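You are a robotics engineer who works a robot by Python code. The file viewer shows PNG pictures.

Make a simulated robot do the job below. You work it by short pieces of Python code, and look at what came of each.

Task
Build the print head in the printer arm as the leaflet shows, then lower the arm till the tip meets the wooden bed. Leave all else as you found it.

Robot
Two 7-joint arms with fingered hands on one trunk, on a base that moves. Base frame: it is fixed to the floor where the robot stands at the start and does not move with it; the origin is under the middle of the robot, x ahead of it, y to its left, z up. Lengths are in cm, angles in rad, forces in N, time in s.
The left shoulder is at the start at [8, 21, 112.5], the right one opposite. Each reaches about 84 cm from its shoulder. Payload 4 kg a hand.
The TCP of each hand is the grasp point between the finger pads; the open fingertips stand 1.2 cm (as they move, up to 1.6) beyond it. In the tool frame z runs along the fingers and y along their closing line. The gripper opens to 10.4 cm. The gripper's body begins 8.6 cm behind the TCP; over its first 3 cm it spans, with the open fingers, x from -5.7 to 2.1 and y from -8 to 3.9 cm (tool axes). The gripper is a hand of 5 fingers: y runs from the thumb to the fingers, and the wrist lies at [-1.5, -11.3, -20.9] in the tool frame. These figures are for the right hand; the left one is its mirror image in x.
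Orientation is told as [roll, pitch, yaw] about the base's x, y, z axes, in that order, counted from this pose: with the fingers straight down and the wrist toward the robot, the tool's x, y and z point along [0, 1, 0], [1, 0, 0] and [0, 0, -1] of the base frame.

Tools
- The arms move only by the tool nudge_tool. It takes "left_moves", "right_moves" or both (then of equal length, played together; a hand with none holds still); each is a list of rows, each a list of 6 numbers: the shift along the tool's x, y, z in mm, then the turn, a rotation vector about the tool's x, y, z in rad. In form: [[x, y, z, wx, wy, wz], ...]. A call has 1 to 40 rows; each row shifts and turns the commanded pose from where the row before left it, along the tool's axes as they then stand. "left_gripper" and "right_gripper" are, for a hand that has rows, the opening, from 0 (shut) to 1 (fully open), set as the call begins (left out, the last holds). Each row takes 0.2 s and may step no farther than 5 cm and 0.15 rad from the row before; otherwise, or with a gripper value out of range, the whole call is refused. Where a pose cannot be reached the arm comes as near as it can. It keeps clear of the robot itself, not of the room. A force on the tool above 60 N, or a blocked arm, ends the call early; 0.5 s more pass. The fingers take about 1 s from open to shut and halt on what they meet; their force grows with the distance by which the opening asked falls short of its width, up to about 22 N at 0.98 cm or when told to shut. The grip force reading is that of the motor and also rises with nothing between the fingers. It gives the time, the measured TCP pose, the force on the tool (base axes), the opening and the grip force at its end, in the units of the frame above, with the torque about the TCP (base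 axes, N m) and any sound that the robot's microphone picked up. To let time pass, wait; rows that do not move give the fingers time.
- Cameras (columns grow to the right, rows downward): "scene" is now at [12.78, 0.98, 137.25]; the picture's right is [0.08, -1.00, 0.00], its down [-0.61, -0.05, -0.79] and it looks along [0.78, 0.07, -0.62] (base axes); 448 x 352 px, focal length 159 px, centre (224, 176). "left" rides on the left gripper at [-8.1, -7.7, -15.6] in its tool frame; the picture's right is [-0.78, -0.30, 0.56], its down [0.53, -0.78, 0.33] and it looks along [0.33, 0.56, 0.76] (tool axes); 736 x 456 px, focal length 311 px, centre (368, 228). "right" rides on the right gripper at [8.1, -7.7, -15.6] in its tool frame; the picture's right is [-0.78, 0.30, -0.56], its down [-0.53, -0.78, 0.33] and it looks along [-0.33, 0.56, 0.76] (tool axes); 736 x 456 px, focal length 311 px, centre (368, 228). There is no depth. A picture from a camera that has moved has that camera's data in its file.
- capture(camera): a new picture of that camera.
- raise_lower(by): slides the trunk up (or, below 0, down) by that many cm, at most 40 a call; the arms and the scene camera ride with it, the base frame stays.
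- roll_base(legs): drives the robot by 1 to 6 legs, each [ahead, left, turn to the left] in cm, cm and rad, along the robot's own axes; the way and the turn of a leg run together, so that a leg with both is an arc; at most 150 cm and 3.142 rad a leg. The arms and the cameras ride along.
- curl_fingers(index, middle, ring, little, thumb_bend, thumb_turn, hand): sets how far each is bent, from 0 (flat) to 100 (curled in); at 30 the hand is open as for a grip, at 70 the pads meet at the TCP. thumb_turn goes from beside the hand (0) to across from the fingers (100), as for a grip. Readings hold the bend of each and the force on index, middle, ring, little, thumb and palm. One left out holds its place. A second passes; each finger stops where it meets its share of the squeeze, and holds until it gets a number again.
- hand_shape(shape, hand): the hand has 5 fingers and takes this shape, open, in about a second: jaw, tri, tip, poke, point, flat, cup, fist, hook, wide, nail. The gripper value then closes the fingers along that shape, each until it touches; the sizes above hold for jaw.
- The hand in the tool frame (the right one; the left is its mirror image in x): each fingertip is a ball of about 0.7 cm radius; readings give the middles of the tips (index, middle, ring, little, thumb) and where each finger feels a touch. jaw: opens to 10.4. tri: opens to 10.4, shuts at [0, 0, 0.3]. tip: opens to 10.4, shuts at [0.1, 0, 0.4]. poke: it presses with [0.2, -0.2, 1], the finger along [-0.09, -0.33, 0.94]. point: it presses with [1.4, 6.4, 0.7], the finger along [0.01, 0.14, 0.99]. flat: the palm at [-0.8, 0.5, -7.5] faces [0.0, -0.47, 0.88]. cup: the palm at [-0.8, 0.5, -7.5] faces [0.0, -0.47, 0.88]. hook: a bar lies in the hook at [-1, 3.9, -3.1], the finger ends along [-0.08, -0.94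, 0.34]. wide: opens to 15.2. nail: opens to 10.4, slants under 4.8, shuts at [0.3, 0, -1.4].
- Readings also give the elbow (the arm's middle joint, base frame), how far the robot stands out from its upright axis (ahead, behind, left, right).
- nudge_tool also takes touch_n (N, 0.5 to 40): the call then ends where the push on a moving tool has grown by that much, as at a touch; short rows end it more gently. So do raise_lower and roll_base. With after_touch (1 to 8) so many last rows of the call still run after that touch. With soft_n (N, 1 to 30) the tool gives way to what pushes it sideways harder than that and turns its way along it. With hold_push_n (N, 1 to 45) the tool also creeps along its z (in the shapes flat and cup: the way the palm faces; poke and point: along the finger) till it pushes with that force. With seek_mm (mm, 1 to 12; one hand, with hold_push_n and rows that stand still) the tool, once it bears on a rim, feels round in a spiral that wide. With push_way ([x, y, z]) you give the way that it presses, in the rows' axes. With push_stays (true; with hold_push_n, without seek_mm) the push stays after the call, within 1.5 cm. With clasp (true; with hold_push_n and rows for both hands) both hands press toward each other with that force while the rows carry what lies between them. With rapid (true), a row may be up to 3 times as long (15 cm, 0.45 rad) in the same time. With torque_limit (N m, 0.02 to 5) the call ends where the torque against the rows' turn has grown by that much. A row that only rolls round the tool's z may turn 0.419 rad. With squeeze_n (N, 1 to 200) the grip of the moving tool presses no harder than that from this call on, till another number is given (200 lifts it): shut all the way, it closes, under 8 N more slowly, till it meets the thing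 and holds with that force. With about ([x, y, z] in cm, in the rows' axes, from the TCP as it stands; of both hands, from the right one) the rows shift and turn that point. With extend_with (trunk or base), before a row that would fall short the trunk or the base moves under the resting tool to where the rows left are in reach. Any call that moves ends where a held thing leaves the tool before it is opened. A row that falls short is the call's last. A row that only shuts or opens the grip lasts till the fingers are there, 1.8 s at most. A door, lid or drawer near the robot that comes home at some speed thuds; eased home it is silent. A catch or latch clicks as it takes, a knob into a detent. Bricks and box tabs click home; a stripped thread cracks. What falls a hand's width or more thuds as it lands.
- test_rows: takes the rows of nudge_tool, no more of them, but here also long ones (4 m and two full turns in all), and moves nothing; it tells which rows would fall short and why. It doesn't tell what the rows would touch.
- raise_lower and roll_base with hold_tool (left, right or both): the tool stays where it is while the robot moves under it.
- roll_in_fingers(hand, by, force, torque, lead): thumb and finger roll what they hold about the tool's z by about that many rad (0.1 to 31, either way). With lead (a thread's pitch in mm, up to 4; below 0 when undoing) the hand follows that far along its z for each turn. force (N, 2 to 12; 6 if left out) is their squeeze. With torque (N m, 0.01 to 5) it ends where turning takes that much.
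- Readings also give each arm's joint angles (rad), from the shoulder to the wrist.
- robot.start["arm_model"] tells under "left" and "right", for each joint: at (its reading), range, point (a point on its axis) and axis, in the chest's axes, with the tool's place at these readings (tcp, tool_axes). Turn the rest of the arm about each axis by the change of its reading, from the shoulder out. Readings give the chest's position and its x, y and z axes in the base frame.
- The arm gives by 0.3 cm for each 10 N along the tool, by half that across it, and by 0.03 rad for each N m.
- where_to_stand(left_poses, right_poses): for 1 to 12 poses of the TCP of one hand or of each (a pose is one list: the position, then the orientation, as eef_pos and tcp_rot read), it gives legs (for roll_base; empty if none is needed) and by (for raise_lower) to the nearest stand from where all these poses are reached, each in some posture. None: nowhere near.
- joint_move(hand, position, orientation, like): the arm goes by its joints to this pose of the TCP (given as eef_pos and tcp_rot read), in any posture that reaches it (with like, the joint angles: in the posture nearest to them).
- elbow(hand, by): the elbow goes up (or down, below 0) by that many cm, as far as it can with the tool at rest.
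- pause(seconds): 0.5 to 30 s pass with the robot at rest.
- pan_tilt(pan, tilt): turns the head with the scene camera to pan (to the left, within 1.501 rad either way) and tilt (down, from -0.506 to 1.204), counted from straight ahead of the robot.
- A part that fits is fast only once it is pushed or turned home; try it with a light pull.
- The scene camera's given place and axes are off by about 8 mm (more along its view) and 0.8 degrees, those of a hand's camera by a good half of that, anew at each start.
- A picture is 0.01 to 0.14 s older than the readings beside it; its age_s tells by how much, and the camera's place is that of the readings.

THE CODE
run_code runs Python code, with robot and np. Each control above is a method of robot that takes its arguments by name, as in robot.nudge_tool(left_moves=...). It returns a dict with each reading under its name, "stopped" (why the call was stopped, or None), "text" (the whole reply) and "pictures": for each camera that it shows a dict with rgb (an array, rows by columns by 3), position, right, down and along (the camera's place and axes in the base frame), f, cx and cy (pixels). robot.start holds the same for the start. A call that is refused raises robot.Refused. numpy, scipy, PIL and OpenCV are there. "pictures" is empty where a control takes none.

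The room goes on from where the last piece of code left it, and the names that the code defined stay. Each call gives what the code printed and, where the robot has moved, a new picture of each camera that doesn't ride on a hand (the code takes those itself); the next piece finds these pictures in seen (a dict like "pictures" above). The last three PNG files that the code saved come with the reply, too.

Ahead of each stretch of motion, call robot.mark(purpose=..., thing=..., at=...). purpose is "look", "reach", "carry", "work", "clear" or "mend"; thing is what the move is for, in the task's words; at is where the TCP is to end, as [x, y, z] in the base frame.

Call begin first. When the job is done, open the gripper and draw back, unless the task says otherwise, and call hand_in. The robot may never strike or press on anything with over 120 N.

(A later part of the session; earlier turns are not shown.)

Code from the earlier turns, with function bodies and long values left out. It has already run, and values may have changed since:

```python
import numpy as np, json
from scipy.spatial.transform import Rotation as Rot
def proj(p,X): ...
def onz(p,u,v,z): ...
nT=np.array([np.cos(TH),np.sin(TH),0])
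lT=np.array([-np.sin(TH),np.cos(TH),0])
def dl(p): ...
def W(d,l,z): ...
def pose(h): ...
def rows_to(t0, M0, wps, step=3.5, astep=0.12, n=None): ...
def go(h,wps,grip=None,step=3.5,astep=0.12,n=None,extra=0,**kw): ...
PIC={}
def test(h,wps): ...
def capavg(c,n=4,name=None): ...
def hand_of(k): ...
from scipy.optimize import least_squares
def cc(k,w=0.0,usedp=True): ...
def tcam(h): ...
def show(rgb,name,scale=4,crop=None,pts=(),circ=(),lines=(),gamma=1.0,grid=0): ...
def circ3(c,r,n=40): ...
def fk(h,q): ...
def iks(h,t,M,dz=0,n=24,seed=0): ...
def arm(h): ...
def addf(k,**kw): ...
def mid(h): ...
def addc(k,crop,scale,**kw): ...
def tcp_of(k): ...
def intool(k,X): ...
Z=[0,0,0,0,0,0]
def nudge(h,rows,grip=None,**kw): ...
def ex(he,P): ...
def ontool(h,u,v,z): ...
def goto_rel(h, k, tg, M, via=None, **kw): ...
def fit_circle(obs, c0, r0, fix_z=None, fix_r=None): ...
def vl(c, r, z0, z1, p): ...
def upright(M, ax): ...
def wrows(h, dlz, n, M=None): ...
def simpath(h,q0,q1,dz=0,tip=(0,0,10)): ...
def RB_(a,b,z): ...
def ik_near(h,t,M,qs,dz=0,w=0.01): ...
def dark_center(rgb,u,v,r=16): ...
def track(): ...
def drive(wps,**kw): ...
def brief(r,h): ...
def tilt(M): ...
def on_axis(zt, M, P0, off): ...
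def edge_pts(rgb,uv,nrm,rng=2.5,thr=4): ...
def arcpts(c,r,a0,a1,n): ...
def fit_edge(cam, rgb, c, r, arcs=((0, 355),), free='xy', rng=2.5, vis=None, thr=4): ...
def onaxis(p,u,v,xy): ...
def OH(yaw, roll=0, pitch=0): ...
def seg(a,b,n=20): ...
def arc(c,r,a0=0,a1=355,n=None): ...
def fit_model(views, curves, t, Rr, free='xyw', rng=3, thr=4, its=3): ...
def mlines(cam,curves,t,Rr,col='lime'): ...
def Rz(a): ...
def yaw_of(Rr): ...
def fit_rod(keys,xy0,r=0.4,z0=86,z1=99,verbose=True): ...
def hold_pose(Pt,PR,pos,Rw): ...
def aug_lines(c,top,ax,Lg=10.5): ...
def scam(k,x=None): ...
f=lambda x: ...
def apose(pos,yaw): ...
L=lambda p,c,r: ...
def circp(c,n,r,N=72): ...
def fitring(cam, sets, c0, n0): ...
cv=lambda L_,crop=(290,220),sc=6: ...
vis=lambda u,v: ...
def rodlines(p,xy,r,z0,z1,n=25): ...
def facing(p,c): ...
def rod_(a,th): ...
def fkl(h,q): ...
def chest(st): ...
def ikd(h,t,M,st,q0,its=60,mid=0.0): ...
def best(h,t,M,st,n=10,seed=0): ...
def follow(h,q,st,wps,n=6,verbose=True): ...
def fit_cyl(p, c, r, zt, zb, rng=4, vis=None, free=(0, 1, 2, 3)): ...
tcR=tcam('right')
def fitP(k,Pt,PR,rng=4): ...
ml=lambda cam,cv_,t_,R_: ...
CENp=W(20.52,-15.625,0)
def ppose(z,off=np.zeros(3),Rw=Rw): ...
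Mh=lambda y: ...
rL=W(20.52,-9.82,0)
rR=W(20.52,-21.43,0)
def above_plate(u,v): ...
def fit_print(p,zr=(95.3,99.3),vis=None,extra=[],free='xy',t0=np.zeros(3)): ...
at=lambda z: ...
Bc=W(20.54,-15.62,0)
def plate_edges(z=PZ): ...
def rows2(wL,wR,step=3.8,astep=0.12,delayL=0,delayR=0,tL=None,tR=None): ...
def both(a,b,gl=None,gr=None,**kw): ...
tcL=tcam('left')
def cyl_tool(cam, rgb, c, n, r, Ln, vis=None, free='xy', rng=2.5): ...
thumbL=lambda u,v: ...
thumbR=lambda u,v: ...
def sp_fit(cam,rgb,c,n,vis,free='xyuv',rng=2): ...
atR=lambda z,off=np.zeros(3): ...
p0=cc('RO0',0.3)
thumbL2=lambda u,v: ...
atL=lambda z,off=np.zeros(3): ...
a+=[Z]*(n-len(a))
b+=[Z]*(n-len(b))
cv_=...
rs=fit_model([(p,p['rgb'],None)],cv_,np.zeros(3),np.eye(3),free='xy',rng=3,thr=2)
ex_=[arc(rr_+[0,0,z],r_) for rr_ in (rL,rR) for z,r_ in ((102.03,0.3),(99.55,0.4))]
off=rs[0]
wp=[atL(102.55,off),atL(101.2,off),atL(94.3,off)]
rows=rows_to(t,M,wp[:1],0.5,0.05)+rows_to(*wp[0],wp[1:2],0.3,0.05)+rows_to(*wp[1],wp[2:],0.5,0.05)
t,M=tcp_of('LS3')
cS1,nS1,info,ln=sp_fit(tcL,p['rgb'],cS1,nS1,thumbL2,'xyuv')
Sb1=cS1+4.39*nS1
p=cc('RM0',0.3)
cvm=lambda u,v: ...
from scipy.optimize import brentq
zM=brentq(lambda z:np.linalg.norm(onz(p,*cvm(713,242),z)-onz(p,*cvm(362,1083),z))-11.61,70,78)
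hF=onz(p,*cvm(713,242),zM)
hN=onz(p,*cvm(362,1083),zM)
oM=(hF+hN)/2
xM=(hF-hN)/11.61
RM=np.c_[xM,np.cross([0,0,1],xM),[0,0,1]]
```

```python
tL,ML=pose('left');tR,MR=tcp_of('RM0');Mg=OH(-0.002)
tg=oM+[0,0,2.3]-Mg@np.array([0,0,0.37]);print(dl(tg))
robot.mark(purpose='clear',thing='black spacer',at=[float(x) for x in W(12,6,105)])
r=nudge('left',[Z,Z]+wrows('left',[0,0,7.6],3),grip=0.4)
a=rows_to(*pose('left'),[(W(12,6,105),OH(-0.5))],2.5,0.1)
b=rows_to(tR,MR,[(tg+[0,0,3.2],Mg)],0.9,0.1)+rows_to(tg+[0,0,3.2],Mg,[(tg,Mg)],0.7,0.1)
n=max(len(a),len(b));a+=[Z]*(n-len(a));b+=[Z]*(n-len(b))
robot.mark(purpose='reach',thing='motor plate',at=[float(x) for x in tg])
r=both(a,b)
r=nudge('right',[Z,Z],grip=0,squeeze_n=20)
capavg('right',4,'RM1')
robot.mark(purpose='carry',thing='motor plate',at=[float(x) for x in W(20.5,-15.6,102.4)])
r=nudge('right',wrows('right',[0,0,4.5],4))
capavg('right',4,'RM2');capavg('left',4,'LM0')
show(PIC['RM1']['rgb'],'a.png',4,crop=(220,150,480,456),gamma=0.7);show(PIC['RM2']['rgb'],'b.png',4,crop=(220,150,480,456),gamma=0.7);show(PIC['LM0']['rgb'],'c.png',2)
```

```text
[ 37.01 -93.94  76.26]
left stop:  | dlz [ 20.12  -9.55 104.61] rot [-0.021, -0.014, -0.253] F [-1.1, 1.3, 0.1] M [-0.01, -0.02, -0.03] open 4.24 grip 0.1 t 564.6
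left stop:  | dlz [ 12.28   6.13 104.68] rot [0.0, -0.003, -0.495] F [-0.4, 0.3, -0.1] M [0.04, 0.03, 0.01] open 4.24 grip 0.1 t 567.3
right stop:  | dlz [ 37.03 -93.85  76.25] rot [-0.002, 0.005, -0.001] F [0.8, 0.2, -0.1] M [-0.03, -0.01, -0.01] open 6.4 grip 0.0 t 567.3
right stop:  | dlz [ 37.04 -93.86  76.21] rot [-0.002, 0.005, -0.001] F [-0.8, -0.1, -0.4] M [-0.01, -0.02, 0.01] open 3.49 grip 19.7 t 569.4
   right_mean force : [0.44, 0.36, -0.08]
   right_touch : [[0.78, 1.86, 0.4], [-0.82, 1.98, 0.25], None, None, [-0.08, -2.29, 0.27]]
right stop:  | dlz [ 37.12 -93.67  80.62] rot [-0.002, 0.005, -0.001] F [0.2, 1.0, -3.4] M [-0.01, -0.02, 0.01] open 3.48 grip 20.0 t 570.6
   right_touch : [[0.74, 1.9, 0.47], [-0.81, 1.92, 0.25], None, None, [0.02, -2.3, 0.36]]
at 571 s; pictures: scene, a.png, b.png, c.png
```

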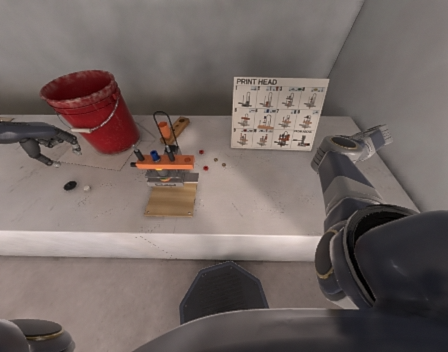

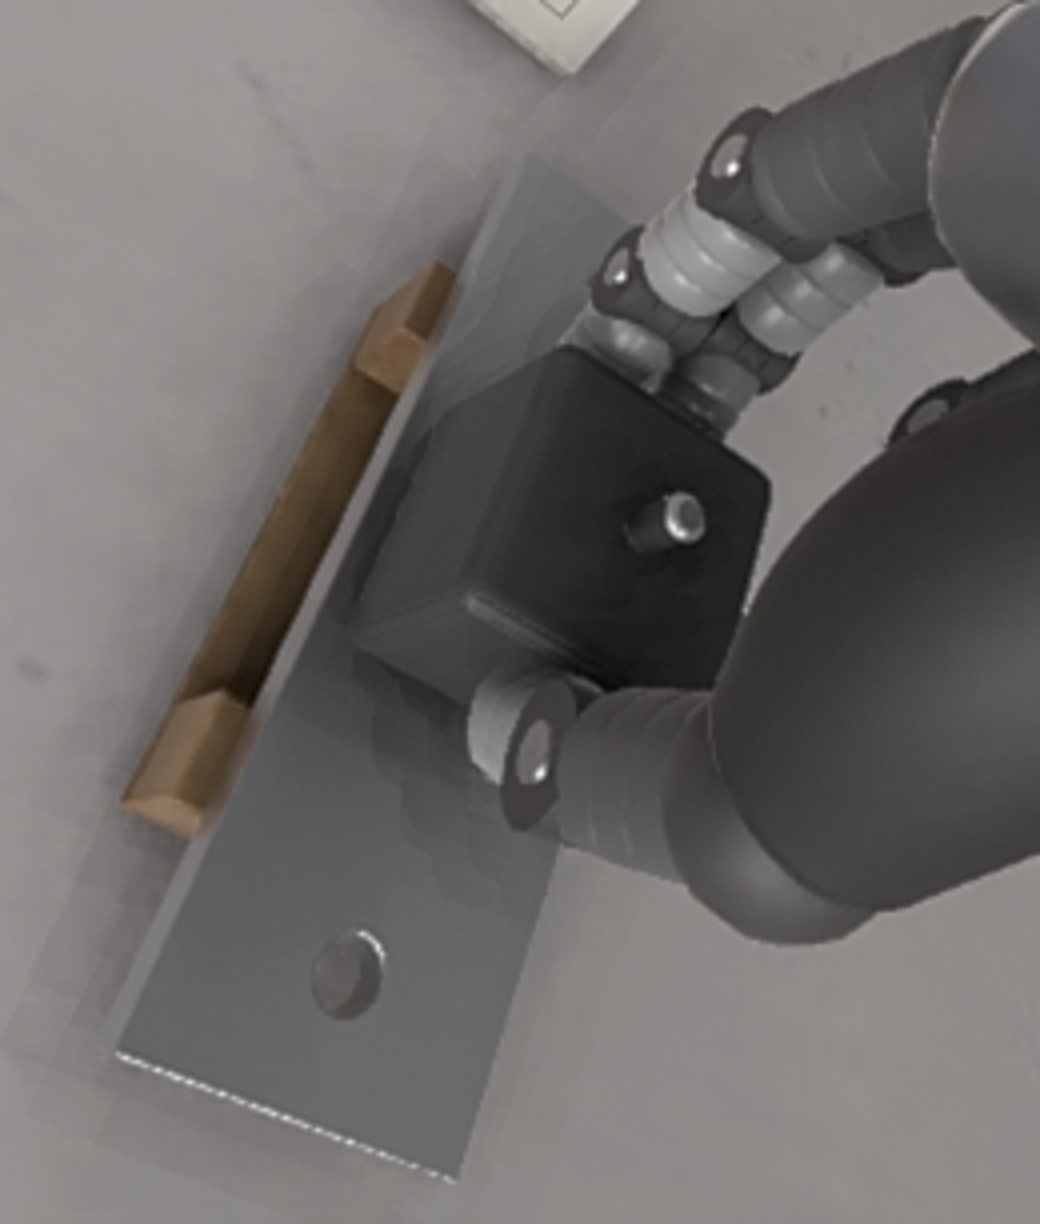

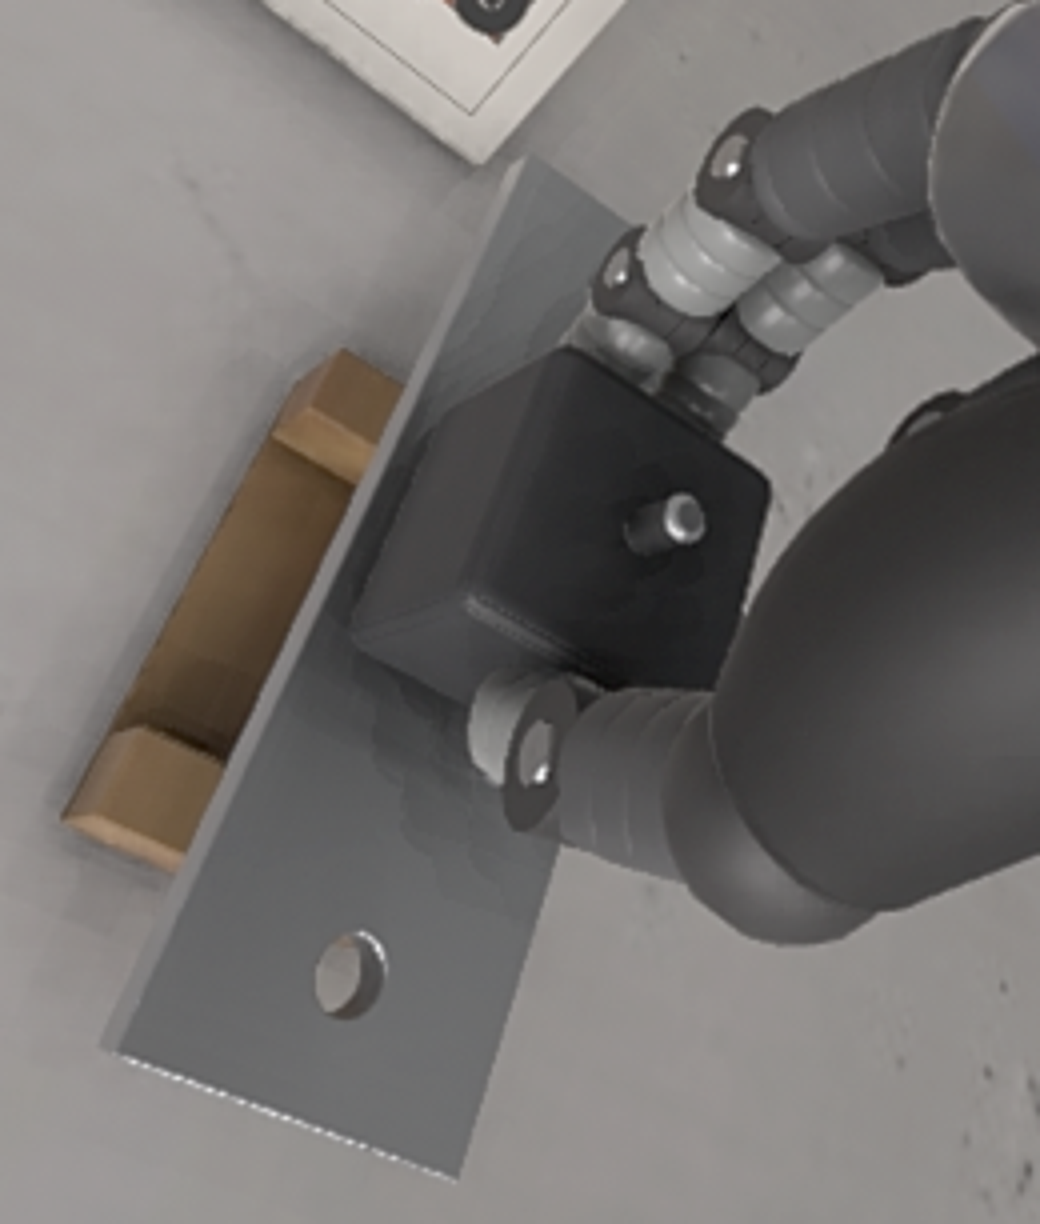

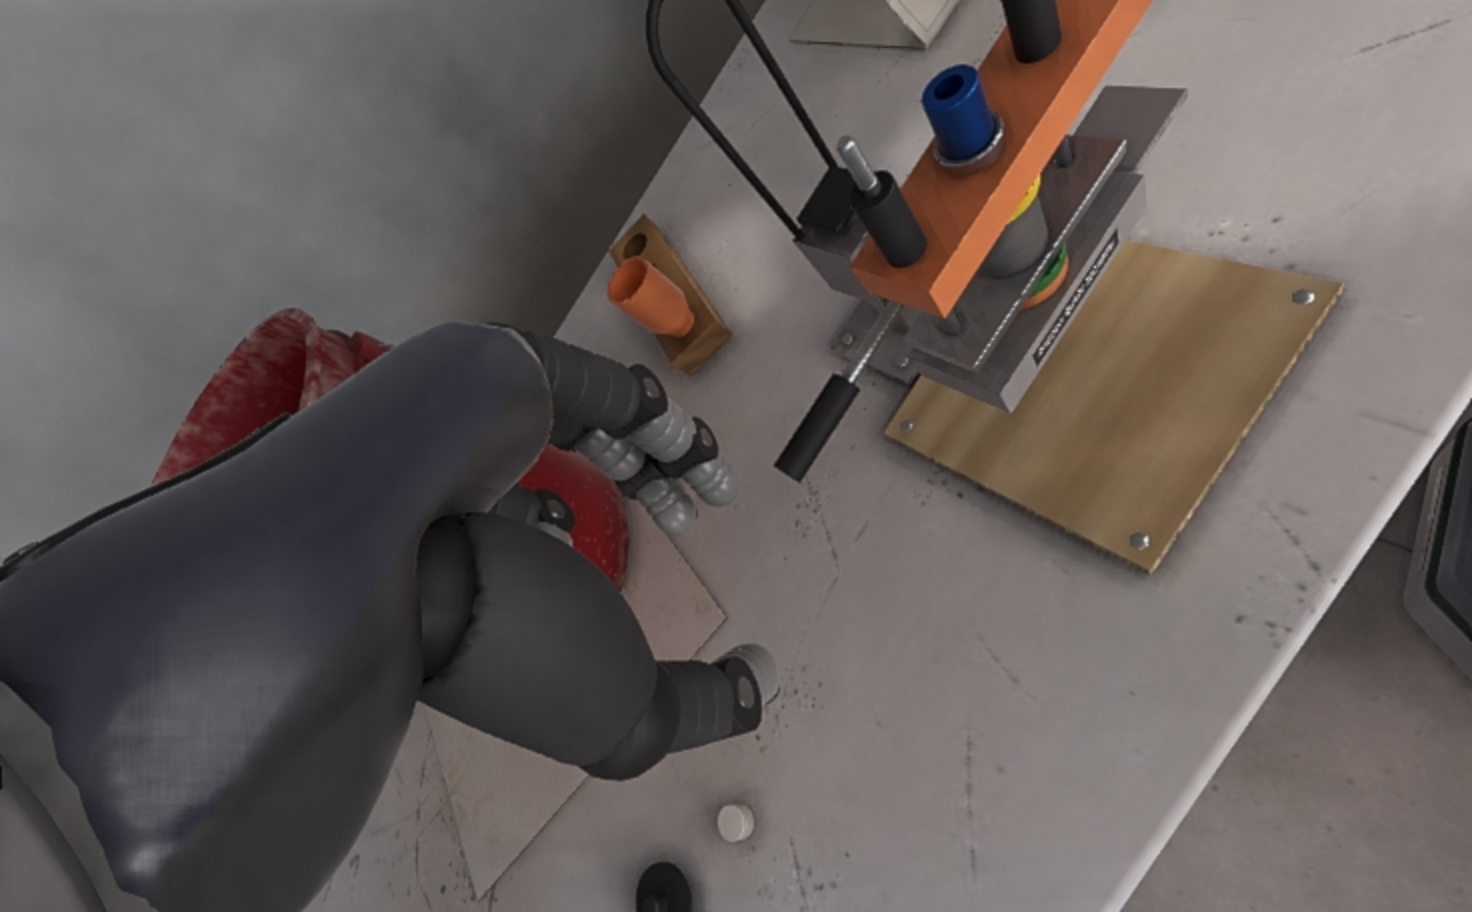

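```python
MPf=[arc([-5.805,0,0],0.5,n=30),seg([-7.3,2.45,0],[7.3,2.45,0],50),seg([-7.47,-2.3,0],[-7.47,2.3,0],20),seg([-7.3,-2.45,0],[-3.6,-2.45,0],20),seg([7.47,0.2,0],[7.47,2.3,0],10),
     seg([1.96,-1.6,3.63],[1.96,1.6,3.63],12),seg([-0.2,-1.96,3.63],[1.6,-1.96,3.63],8)]
def fitM(k,Pt,PR,rng=3,free='xyzuvw'): return fit_model([(tcR,PIC[k]['rgb'],None)],MPf,Pt,PR,free=free,rng=rng,its=4)
t1,M1=tcp_of('RM1');Mt0=M1.T@(oM-t1);MR0=M1.T@RM
r1=fitM('RM1',Mt0,MR0);print(Mt0,r1[0],Rot.from_matrix(r1[1]@MR0.T).as_rotvec().round(3).tolist(),r1[2:])
r2=fitM('RM2',*r1[:2]);print(r2[0],Rot.from_matrix(r2[1]@MR0.T).as_rotvec().round(3).tolist(),r2[2:])
Mt,MRr=r2[:2]
show(PIC['RM2']['rgb'],'b.png',4,crop=(220,150,480,456),gamma=0.7,lines=ml(tcR,MPf,Mt,MRr))
RwM=np.c_[lT,-nT,[0,0,1.]]
def mpose(z,off=np.zeros(3),Rw=RwM): return hold_pose(Mt,MRr,CENp+off+[0,0,z],Rw)
tH,MH=mpose(103.6);print(dl(tH))
Mh=lambda y:Rot.from_euler('z',y).as_matrix()@MH
wps=[(W(35.5,-89,86),Mh(-1.45)),(W(30,-65,98),Mh(-0.95)),(W(23,-38,108),Mh(-0.25)),(tH+[0,0,2.2]-6*lT,MH),(tH+[0,0,1.5]-1.5*lT,MH),(tH,MH)]
print(len(rows_to(*pose('right'),wps,3.6,0.12)))
r=test('right',wps+[mpose(99.6)])
```

```text
[-0.08  0.04  2.67] [ 0.01 -0.12  2.56] [0.019, 0.006, 0.003] (0.13, 125, [0.004, 0.009, 0.016, 0.004, 0.003, 0.001])
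[ 0.   -0.12  2.57] [0.019, 0.007, 0.0] (0.13, 136, [0.004, 0.009, 0.016, 0.004, 0.003, 0.001])
[ 20.5  -15.54 106.17]
28
every row is in reach
right fingertips at the last pose, as now bent (base frame): [[68.1, 11.3, 101.8], [69.6, 11.8, 102.0], [72.2, 9.6, 108.8], [73.3, 10.0, 109.4], [70.7, 6.7, 101.9]]
at 571 s; pictures: scene, b.png
```

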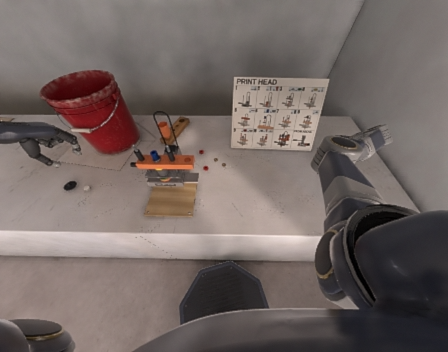

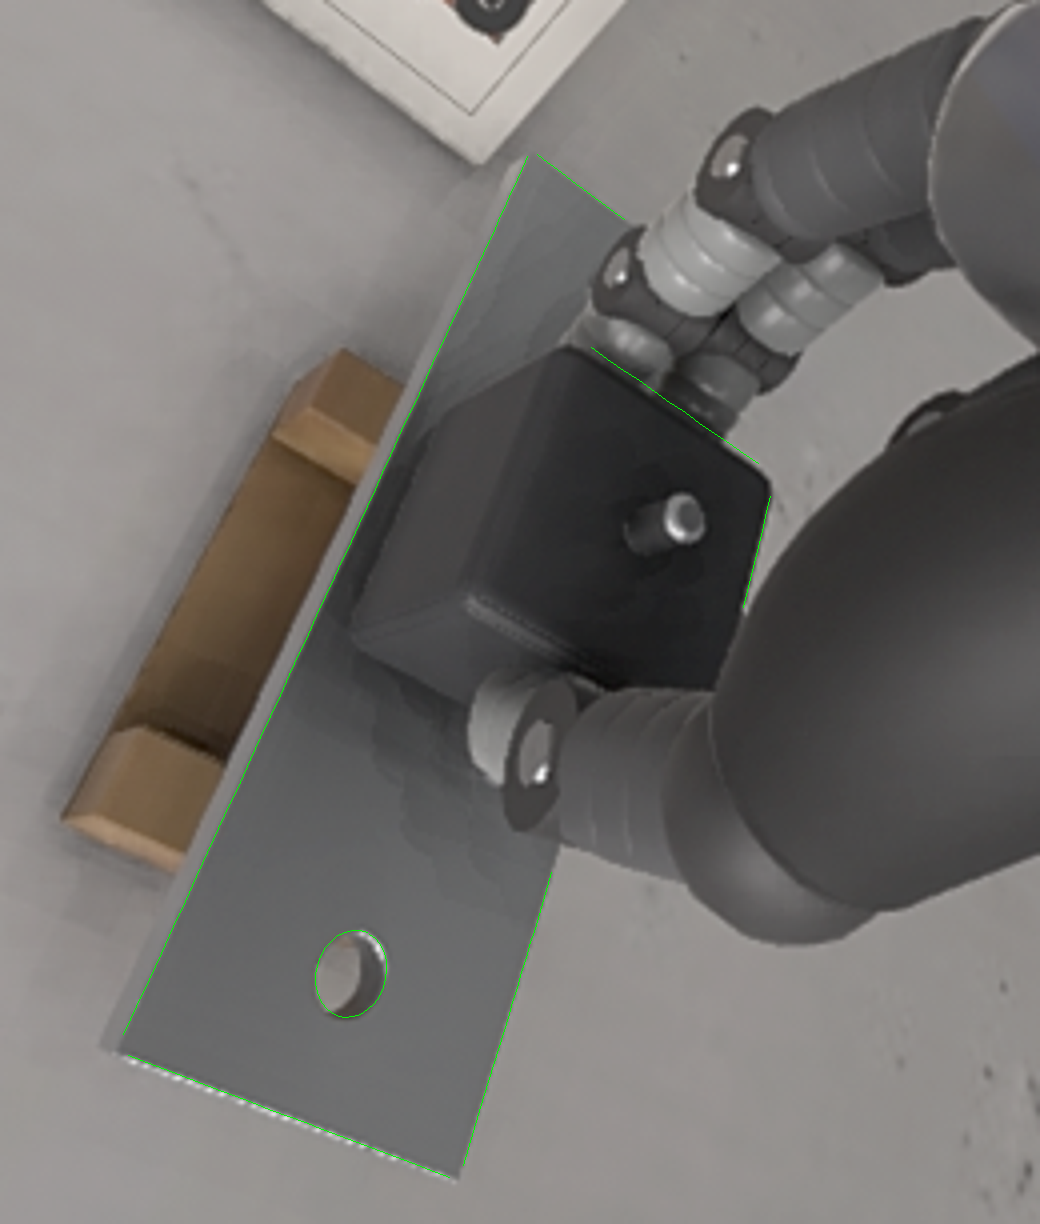

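```python
MRr=r2[1]@r1[1].T@MR0
r3=fitM('RM2',Mt,MRr,free='xyzw');print(r3[0],r3[2:]);Mt,MRr=r3[:2]
tH,MH=mpose(103.6)
wps=[(W(35.5,-89,86),Mh(-1.45)),(W(30,-65,98),Mh(-0.95)),(W(23,-38,108),Mh(-0.25)),(tH+[0,0,2.2]-6*lT,MH),(tH+[0,0,1.5]-1.5*lT,MH),(tH,MH)]
r=go('right',wps,step=3.6,extra=2)
capavg('right',4,'RM3');capavg('left',4,'LM1')
p=cc('RM3',0.3);t,M=tcp_of('RM3')
r3=fitM('RM3',Mt,MRr,free='xyzw');print(r3[0],r3[2:]);r4=fitM('RM3',Mt,MRr);print(r4[0],Rot.from_matrix(r4[1]@MRr.T).as_rotvec().round(3).tolist(),r4[2:])
show(p['rgb'],'a.png',2);show(PIC['LM1']['rgb'],'b.png',5,crop=(370,0,600,170),gamma=0.8)
show(p['rgb'],'c.png',4,crop=(200,150,460,456),gamma=0.7,lines=ml(tcR,MPf,*r3[:2])+ml(p,rodlines(p,rL,0.4,99,102)+rodlines(p,rR,0.4,99,102)+rodlines(p,rL,1.03,94.7,99)+rodlines(p,rR,1.03,94.7,99),np.zeros(3),np.eye(3)))
```

```text
[ 0.02 -0.12  2.52] (0.13, 127, [0.003, 0.007, 0.016, 0.001])
right stop:  | dlz [ 20.57 -15.87 106.26] rot [-0.01, 0.007, 1.561] F [0.1, 0.0, -3.5] M [-0.01, -0.01, 0.0] open 3.34 grip 19.4 t 577.3
   right_mean force : [0.09, 0.08, -3.13]
   right_touch : [[1.02, 1.81, 0.4], [-0.77, 1.82, 0.34], None, None, [0.05, -2.36, 0.29]]
[ 0.01 -0.17  2.65] (0.14, 143, [0.004, 0.006, 0.013, 0.001])
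[-0.   -0.17  2.66] [0.01, -0.002, -0.001] (0.13, 143, [0.003, 0.005, 0.009, 0.003, 0.002, 0.001])
at 577 s; pictures: scene, a.png, b.png, c.png
```

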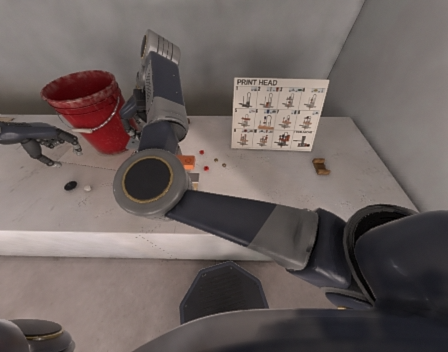

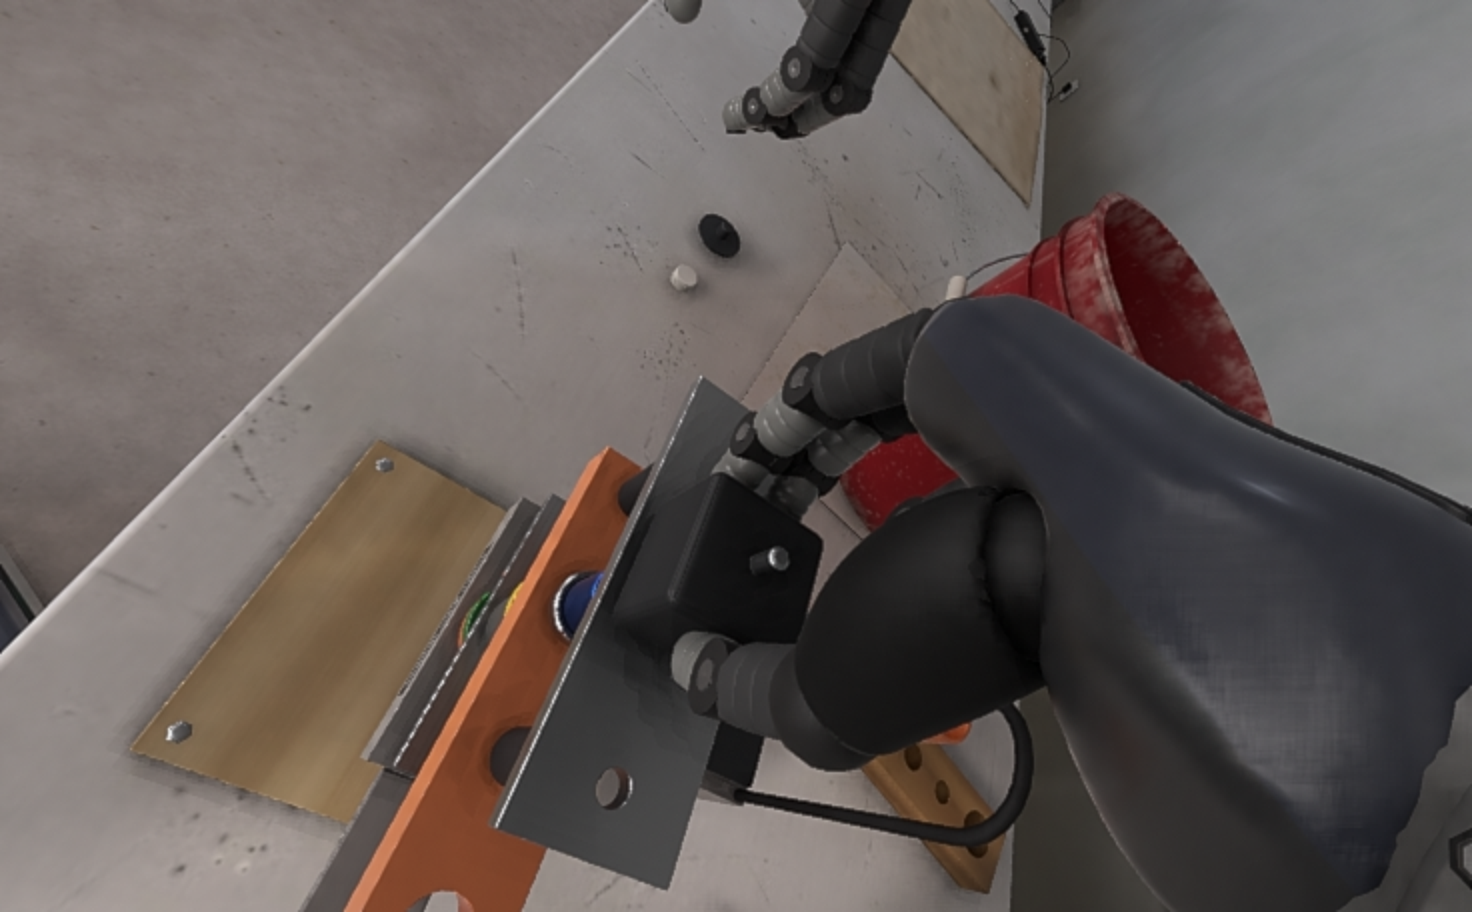

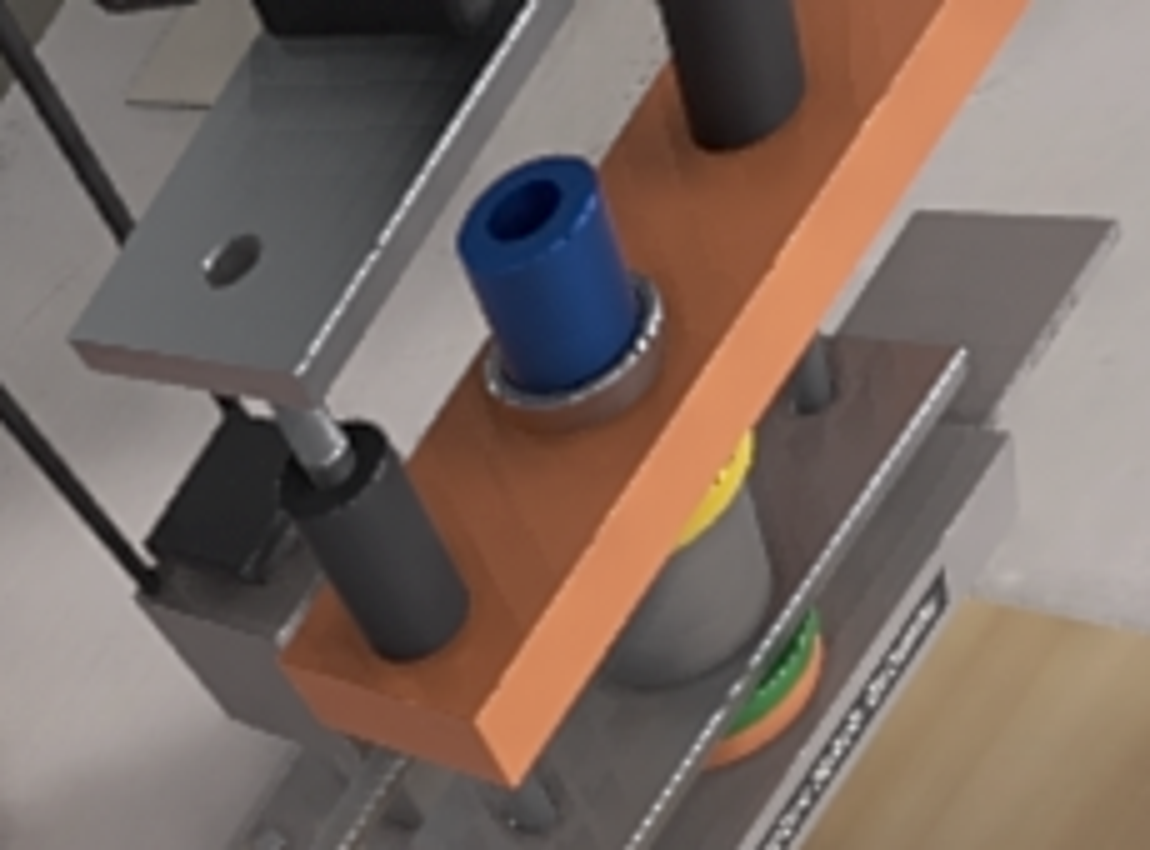

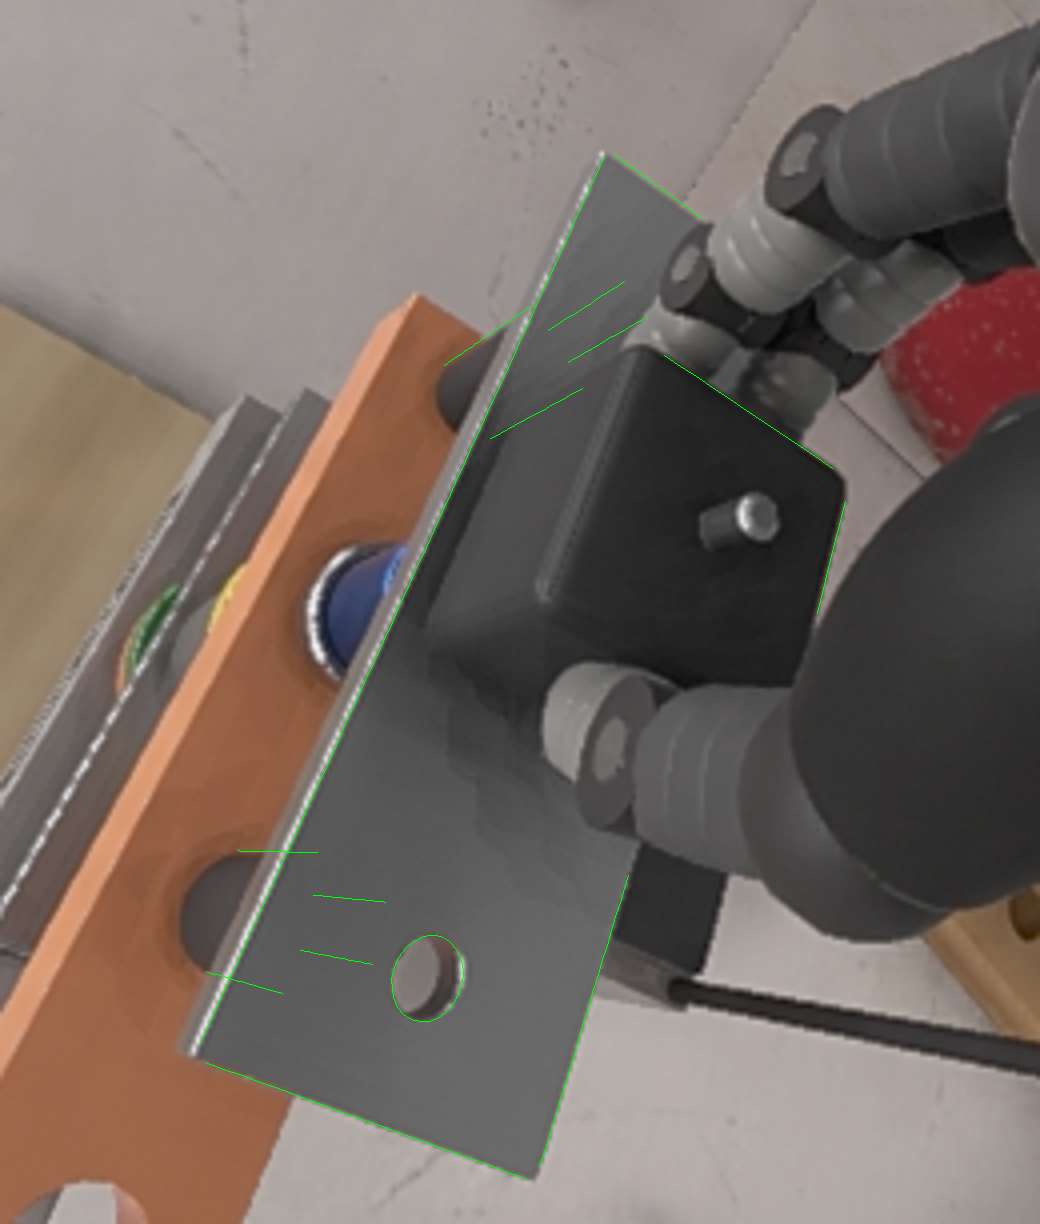

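```python
q=cc('LM1',0.3)
def shifted(p,o): d=dict(p);d['position']=p['position']-o;return d
aL=facing(q,rL);aC=facing(q,Bc);aR=facing(q,rR)
cvL=rodlines(q,rL,0.39,99.7,100.7,12)+rodlines(q,rL,1.03,95,98.8,16)+rodlines(q,rR,1.03,95,97.5,12)+[arc(rL+[0,0,94.72],1.03,aL-70,aL+70,14),arc(rR+[0,0,94.6],1.03,aR-70,aR+70,14),arc(Bc+[0,0,98.55],0.62,n=20),arc(Bc+[0,0,98.55],1.2,aC+100,aC+260,16)]+rodlines(q,rL,0.4,87,88,6)
rl=fit_model([(q,q['rgb'],None)],cvL,np.zeros(3),np.eye(3),free='xyz',rng=3,thr=3);print('L',dl(rl[0])-dl(np.zeros(3)),rl[2:])
aL=facing(p,rL);aC=facing(p,Bc);aR=facing(p,rR)
cvR=[arc(rL+[0,0,94.72],1.03,aL-85,aL+30,14),arc(rR+[0,0,94.6],1.03,aR-60,aR+60,16),arc(Bc+[0,0,95.55],1.338,aC-70,aC+40,16)]+rodlines(p,rL,1.03,94.8,96.5,8)+rodlines(p,rR,1.03,94.7,95.6,6)
visR=lambda u,v:(u-246)<(413-v)*0.462-1
for fr in ('xyz','xy'):
    rr2=fit_model([(p,p['rgb'],visR)],cvR,np.zeros(3),np.eye(3),free=fr,rng=3,thr=3);print('R',dl(rr2[0])-dl(np.zeros(3)),rr2[2:])
qs=shifted(q,rl[0]);ps=shifted(p,rr2[0])
tW=t-rr2[0]+M@r3[0];RW=M@r3[1]
print('right view only',[dl(tW+RW@[x,0,-0.35]).round(2).tolist() for x in (5.805,-5.805)])
MLf=[arc([5.805,0,0],0.49,n=24),seg([2.5,-2.45,0],[7.3,-2.45,0],20),seg([7.47,-2.3,0],[7.47,2.3,0],20),seg([7.47,-2.3,-0.68],[7.47,2.3,-0.68],20),seg([0,2.45,-0.68],[7.3,2.45,-0.68],25)]
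rv=fit_model([(qs,q['rgb'],None)],MLf,tW,RW,free='xy',rng=3);print('left view, z kept',[dl(rv[0]+rv[1]@[x,0,-0.35]).round(2).tolist() for x in (5.805,-5.805)],rv[2:])
show(q['rgb'],'b.png',6,crop=(370,0,560,170),gamma=0.8,lines=ml(qs,cvL,np.zeros(3),np.eye(3))+[(l_,'cyan') for l_ in ml(qs,MLf,tW,RW)])
show(p['rgb'],'c.png',6,crop=(230,210,340,410),gamma=0.7,lines=ml(ps,cvR,np.zeros(3),np.eye(3)))
```

```text
L [0.06 0.01 0.07] (0.24, 135, [0.024, 0.009, 0.022])
R [0.1  0.01 0.18] (0.23, 47, [0.01, 0.012, 0.043])
R [0.15 0.03 0.  ] (0.35, 47, [0.008, 0.009])
right view only [[20.55, -10.26, 103.27], [20.56, -21.87, 103.29]]
left view, z kept [[20.4, -10.06, 103.27], [20.42, -21.67, 103.29]] (0.3, 99, [0.007, 0.008])
at 577 s; pictures: b.png, c.png
```

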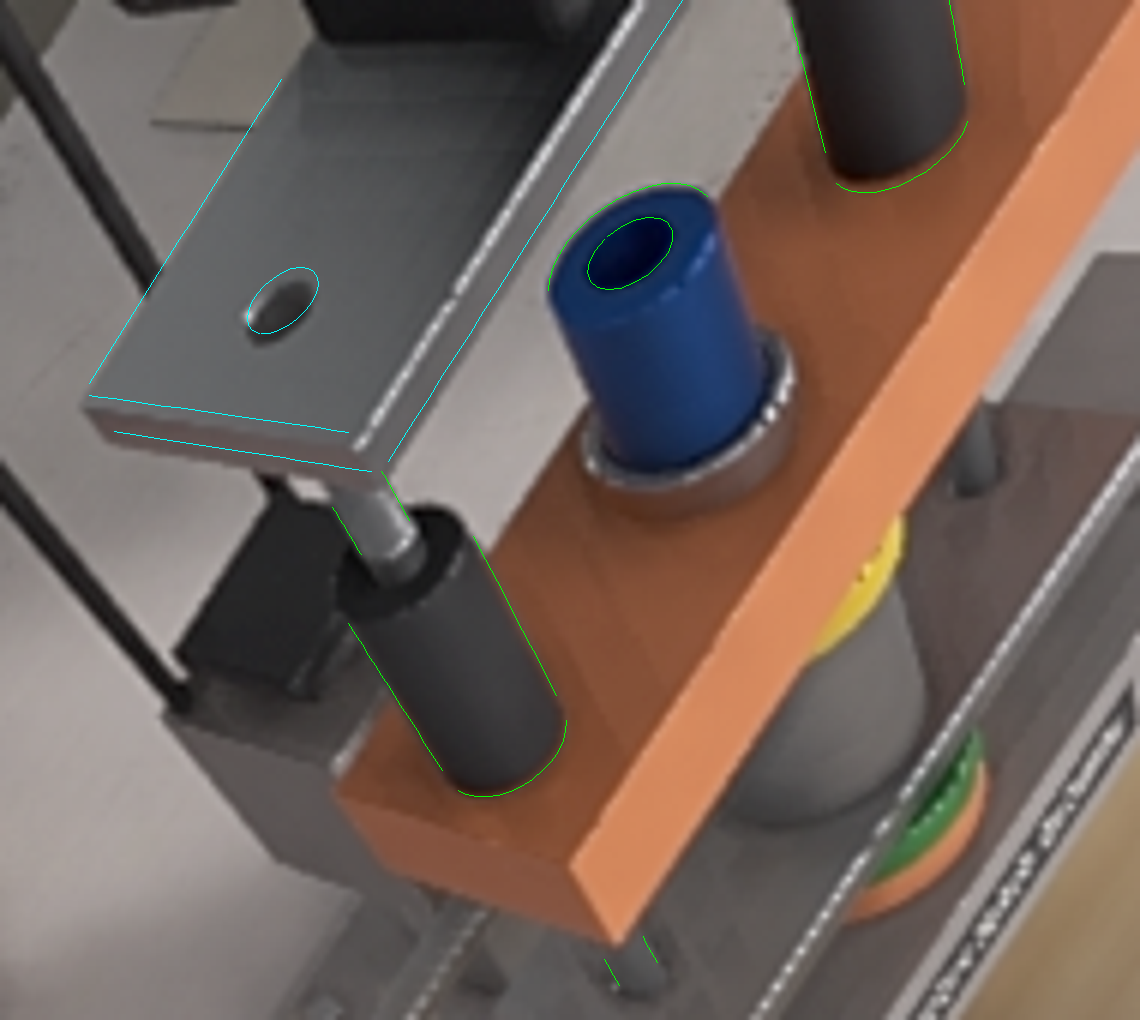

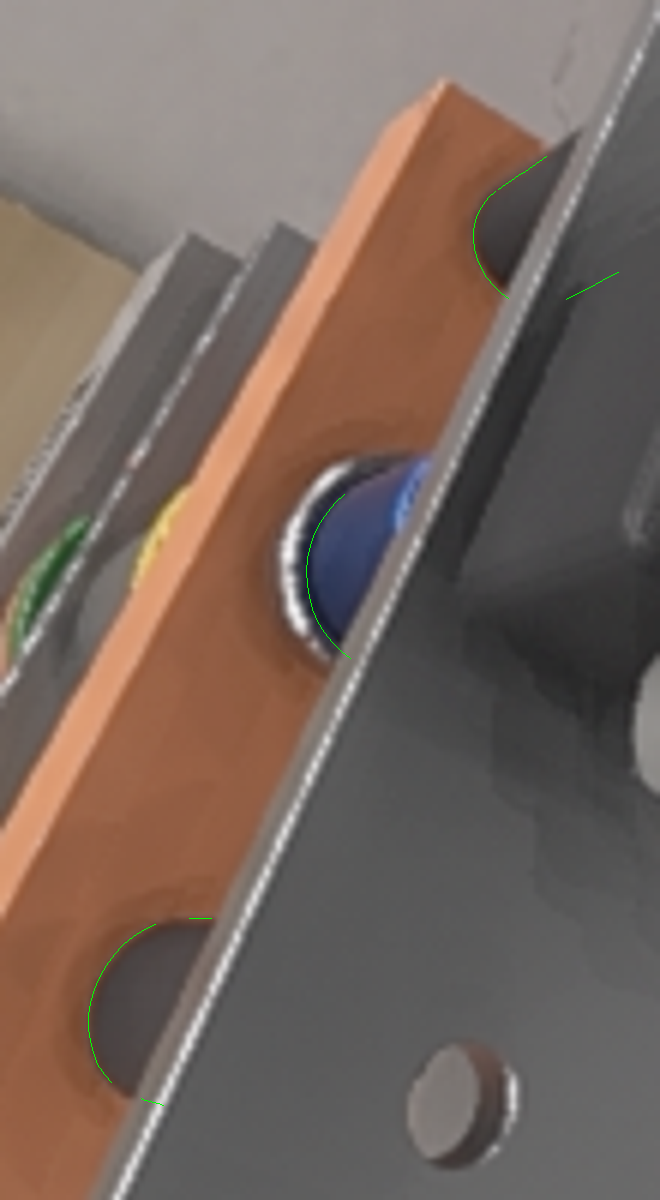

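```python
def fit_multi(vs,t,Rr,free='xyzw',rng=3,thr=4,its=4):
    idx=['xyzuvw'.index(k) for k in free]
    for it in range(its):
        data=[]
        for cam,rgb,cv_ in vs:
            X=np.vstack([c[0] for c in cv_]);T=np.vstack([c[1] for c in cv_])
            uv=proj(cam,X@Rr.T+t);d=proj(cam,(X+0.01*T)@Rr.T+t)-uv;d/=np.linalg.norm(d,axis=1,keepdims=True);N=np.c_[d[:,1],-d[:,0]]
            E,w=edge_pts(rgb,uv,N,rng if it==0 else 1.5,thr);data.append((cam,X,E,N,(w>0)&(uv[:,1]>3)&(uv[:,1]<453)))
        def app(y):
            z=np.zeros(6);z[idx]=y;return t+Rr@z[:3],Rr@Rot.from_rotvec(z[3:]).as_matrix()
        def f(y):
            a,B_=app(y);return np.concatenate([((proj(cam,X@B_.T+a)-E)*N).sum(1)[ok] for cam,X,E,N,ok in data])
        s=least_squares(f,np.zeros(len(idx)),loss='cauchy',f_scale=0.4,x_scale='jac');t,Rr=app(s.x)
    return t,Rr,round(float(np.median(np.abs(s.fun))),2),len(s.fun)
tJ,RJ,e,n=fit_multi([(ps,p['rgb'],MPf),(qs,q['rgb'],MLf)],tW+0.05*nT+0.08*lT-[0,0,0.15],RW,'xyzw');print(e,n,[dl(tJ+RJ@[x,0,-0.35]).round(2).tolist() for x in (5.805,-5.805)],Rot.from_matrix(RwM.T@RJ).as_rotvec().round(3).tolist())
tJ2,RJ2,e,n=fit_multi([(ps,p['rgb'],MPf),(qs,q['rgb'],MLf)],tJ,RJ,'xyzuvw');print(e,n,[dl(tJ2+RJ2@[x,0,-0.35]).round(2).tolist() for x in (5.805,-5.805)],Rot.from_matrix(RwM.T@RJ2).as_rotvec().round(3).tolist())
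```

```text
0.38 212 [[20.6, -10.18, 103.11], [20.62, -21.79, 103.13]] [-0.005, 0.001, 0.002]
0.25 218 [[20.64, -10.26, 103.05], [20.57, -21.86, 103.29]] [-0.021, 0.021, -0.006]
at 577 s; pictures: none, as the robot has not moved
```

```python
r=nudge('right',wrows('right',[-0.07,0.38,-0.2],1)+[Z]+wrows('right',[0,0,-4.0],13),touch_n=5)
capavg('right',4,'RM4');capavg('left',4,'LM2')
p=cc('RM4',0.3);t,M=tcp_of('RM4')
r4=fitM('RM4',*r3[:2],free='xyzw');print(r4[0],r4[2:],dl(t+M@r4[0]))
show(PIC['LM2']['rgb'],'b.png',6,crop=(370,0,560,170),gamma=0.8);show(p['rgb'],'c.png',4,crop=(200,150,460,456),gamma=0.7)
```

```text
right stop: stopped in row 7 (right hand): the force on the tool changed by as muc | dlz [ 20.19 -15.48 105.36] rot [-0.008, 0.013, 1.559] F [-0.5, 0.2, -0.2] M [-0.11, -0.04, 0.0] open 3.42 grip 20.0 t 579.3
   right_touch : [[0.93, 2.02, 0.41], [-0.92, 2.07, 0.36], None, None, [0.13, -2.22, 0.36]]
[ 0.06 -0.23  2.38] (0.15, 108, [0.007, 0.006, 0.016, 0.001]) [ 20.26 -15.67 102.87]
at 579 s; pictures: scene, b.png, c.png
```

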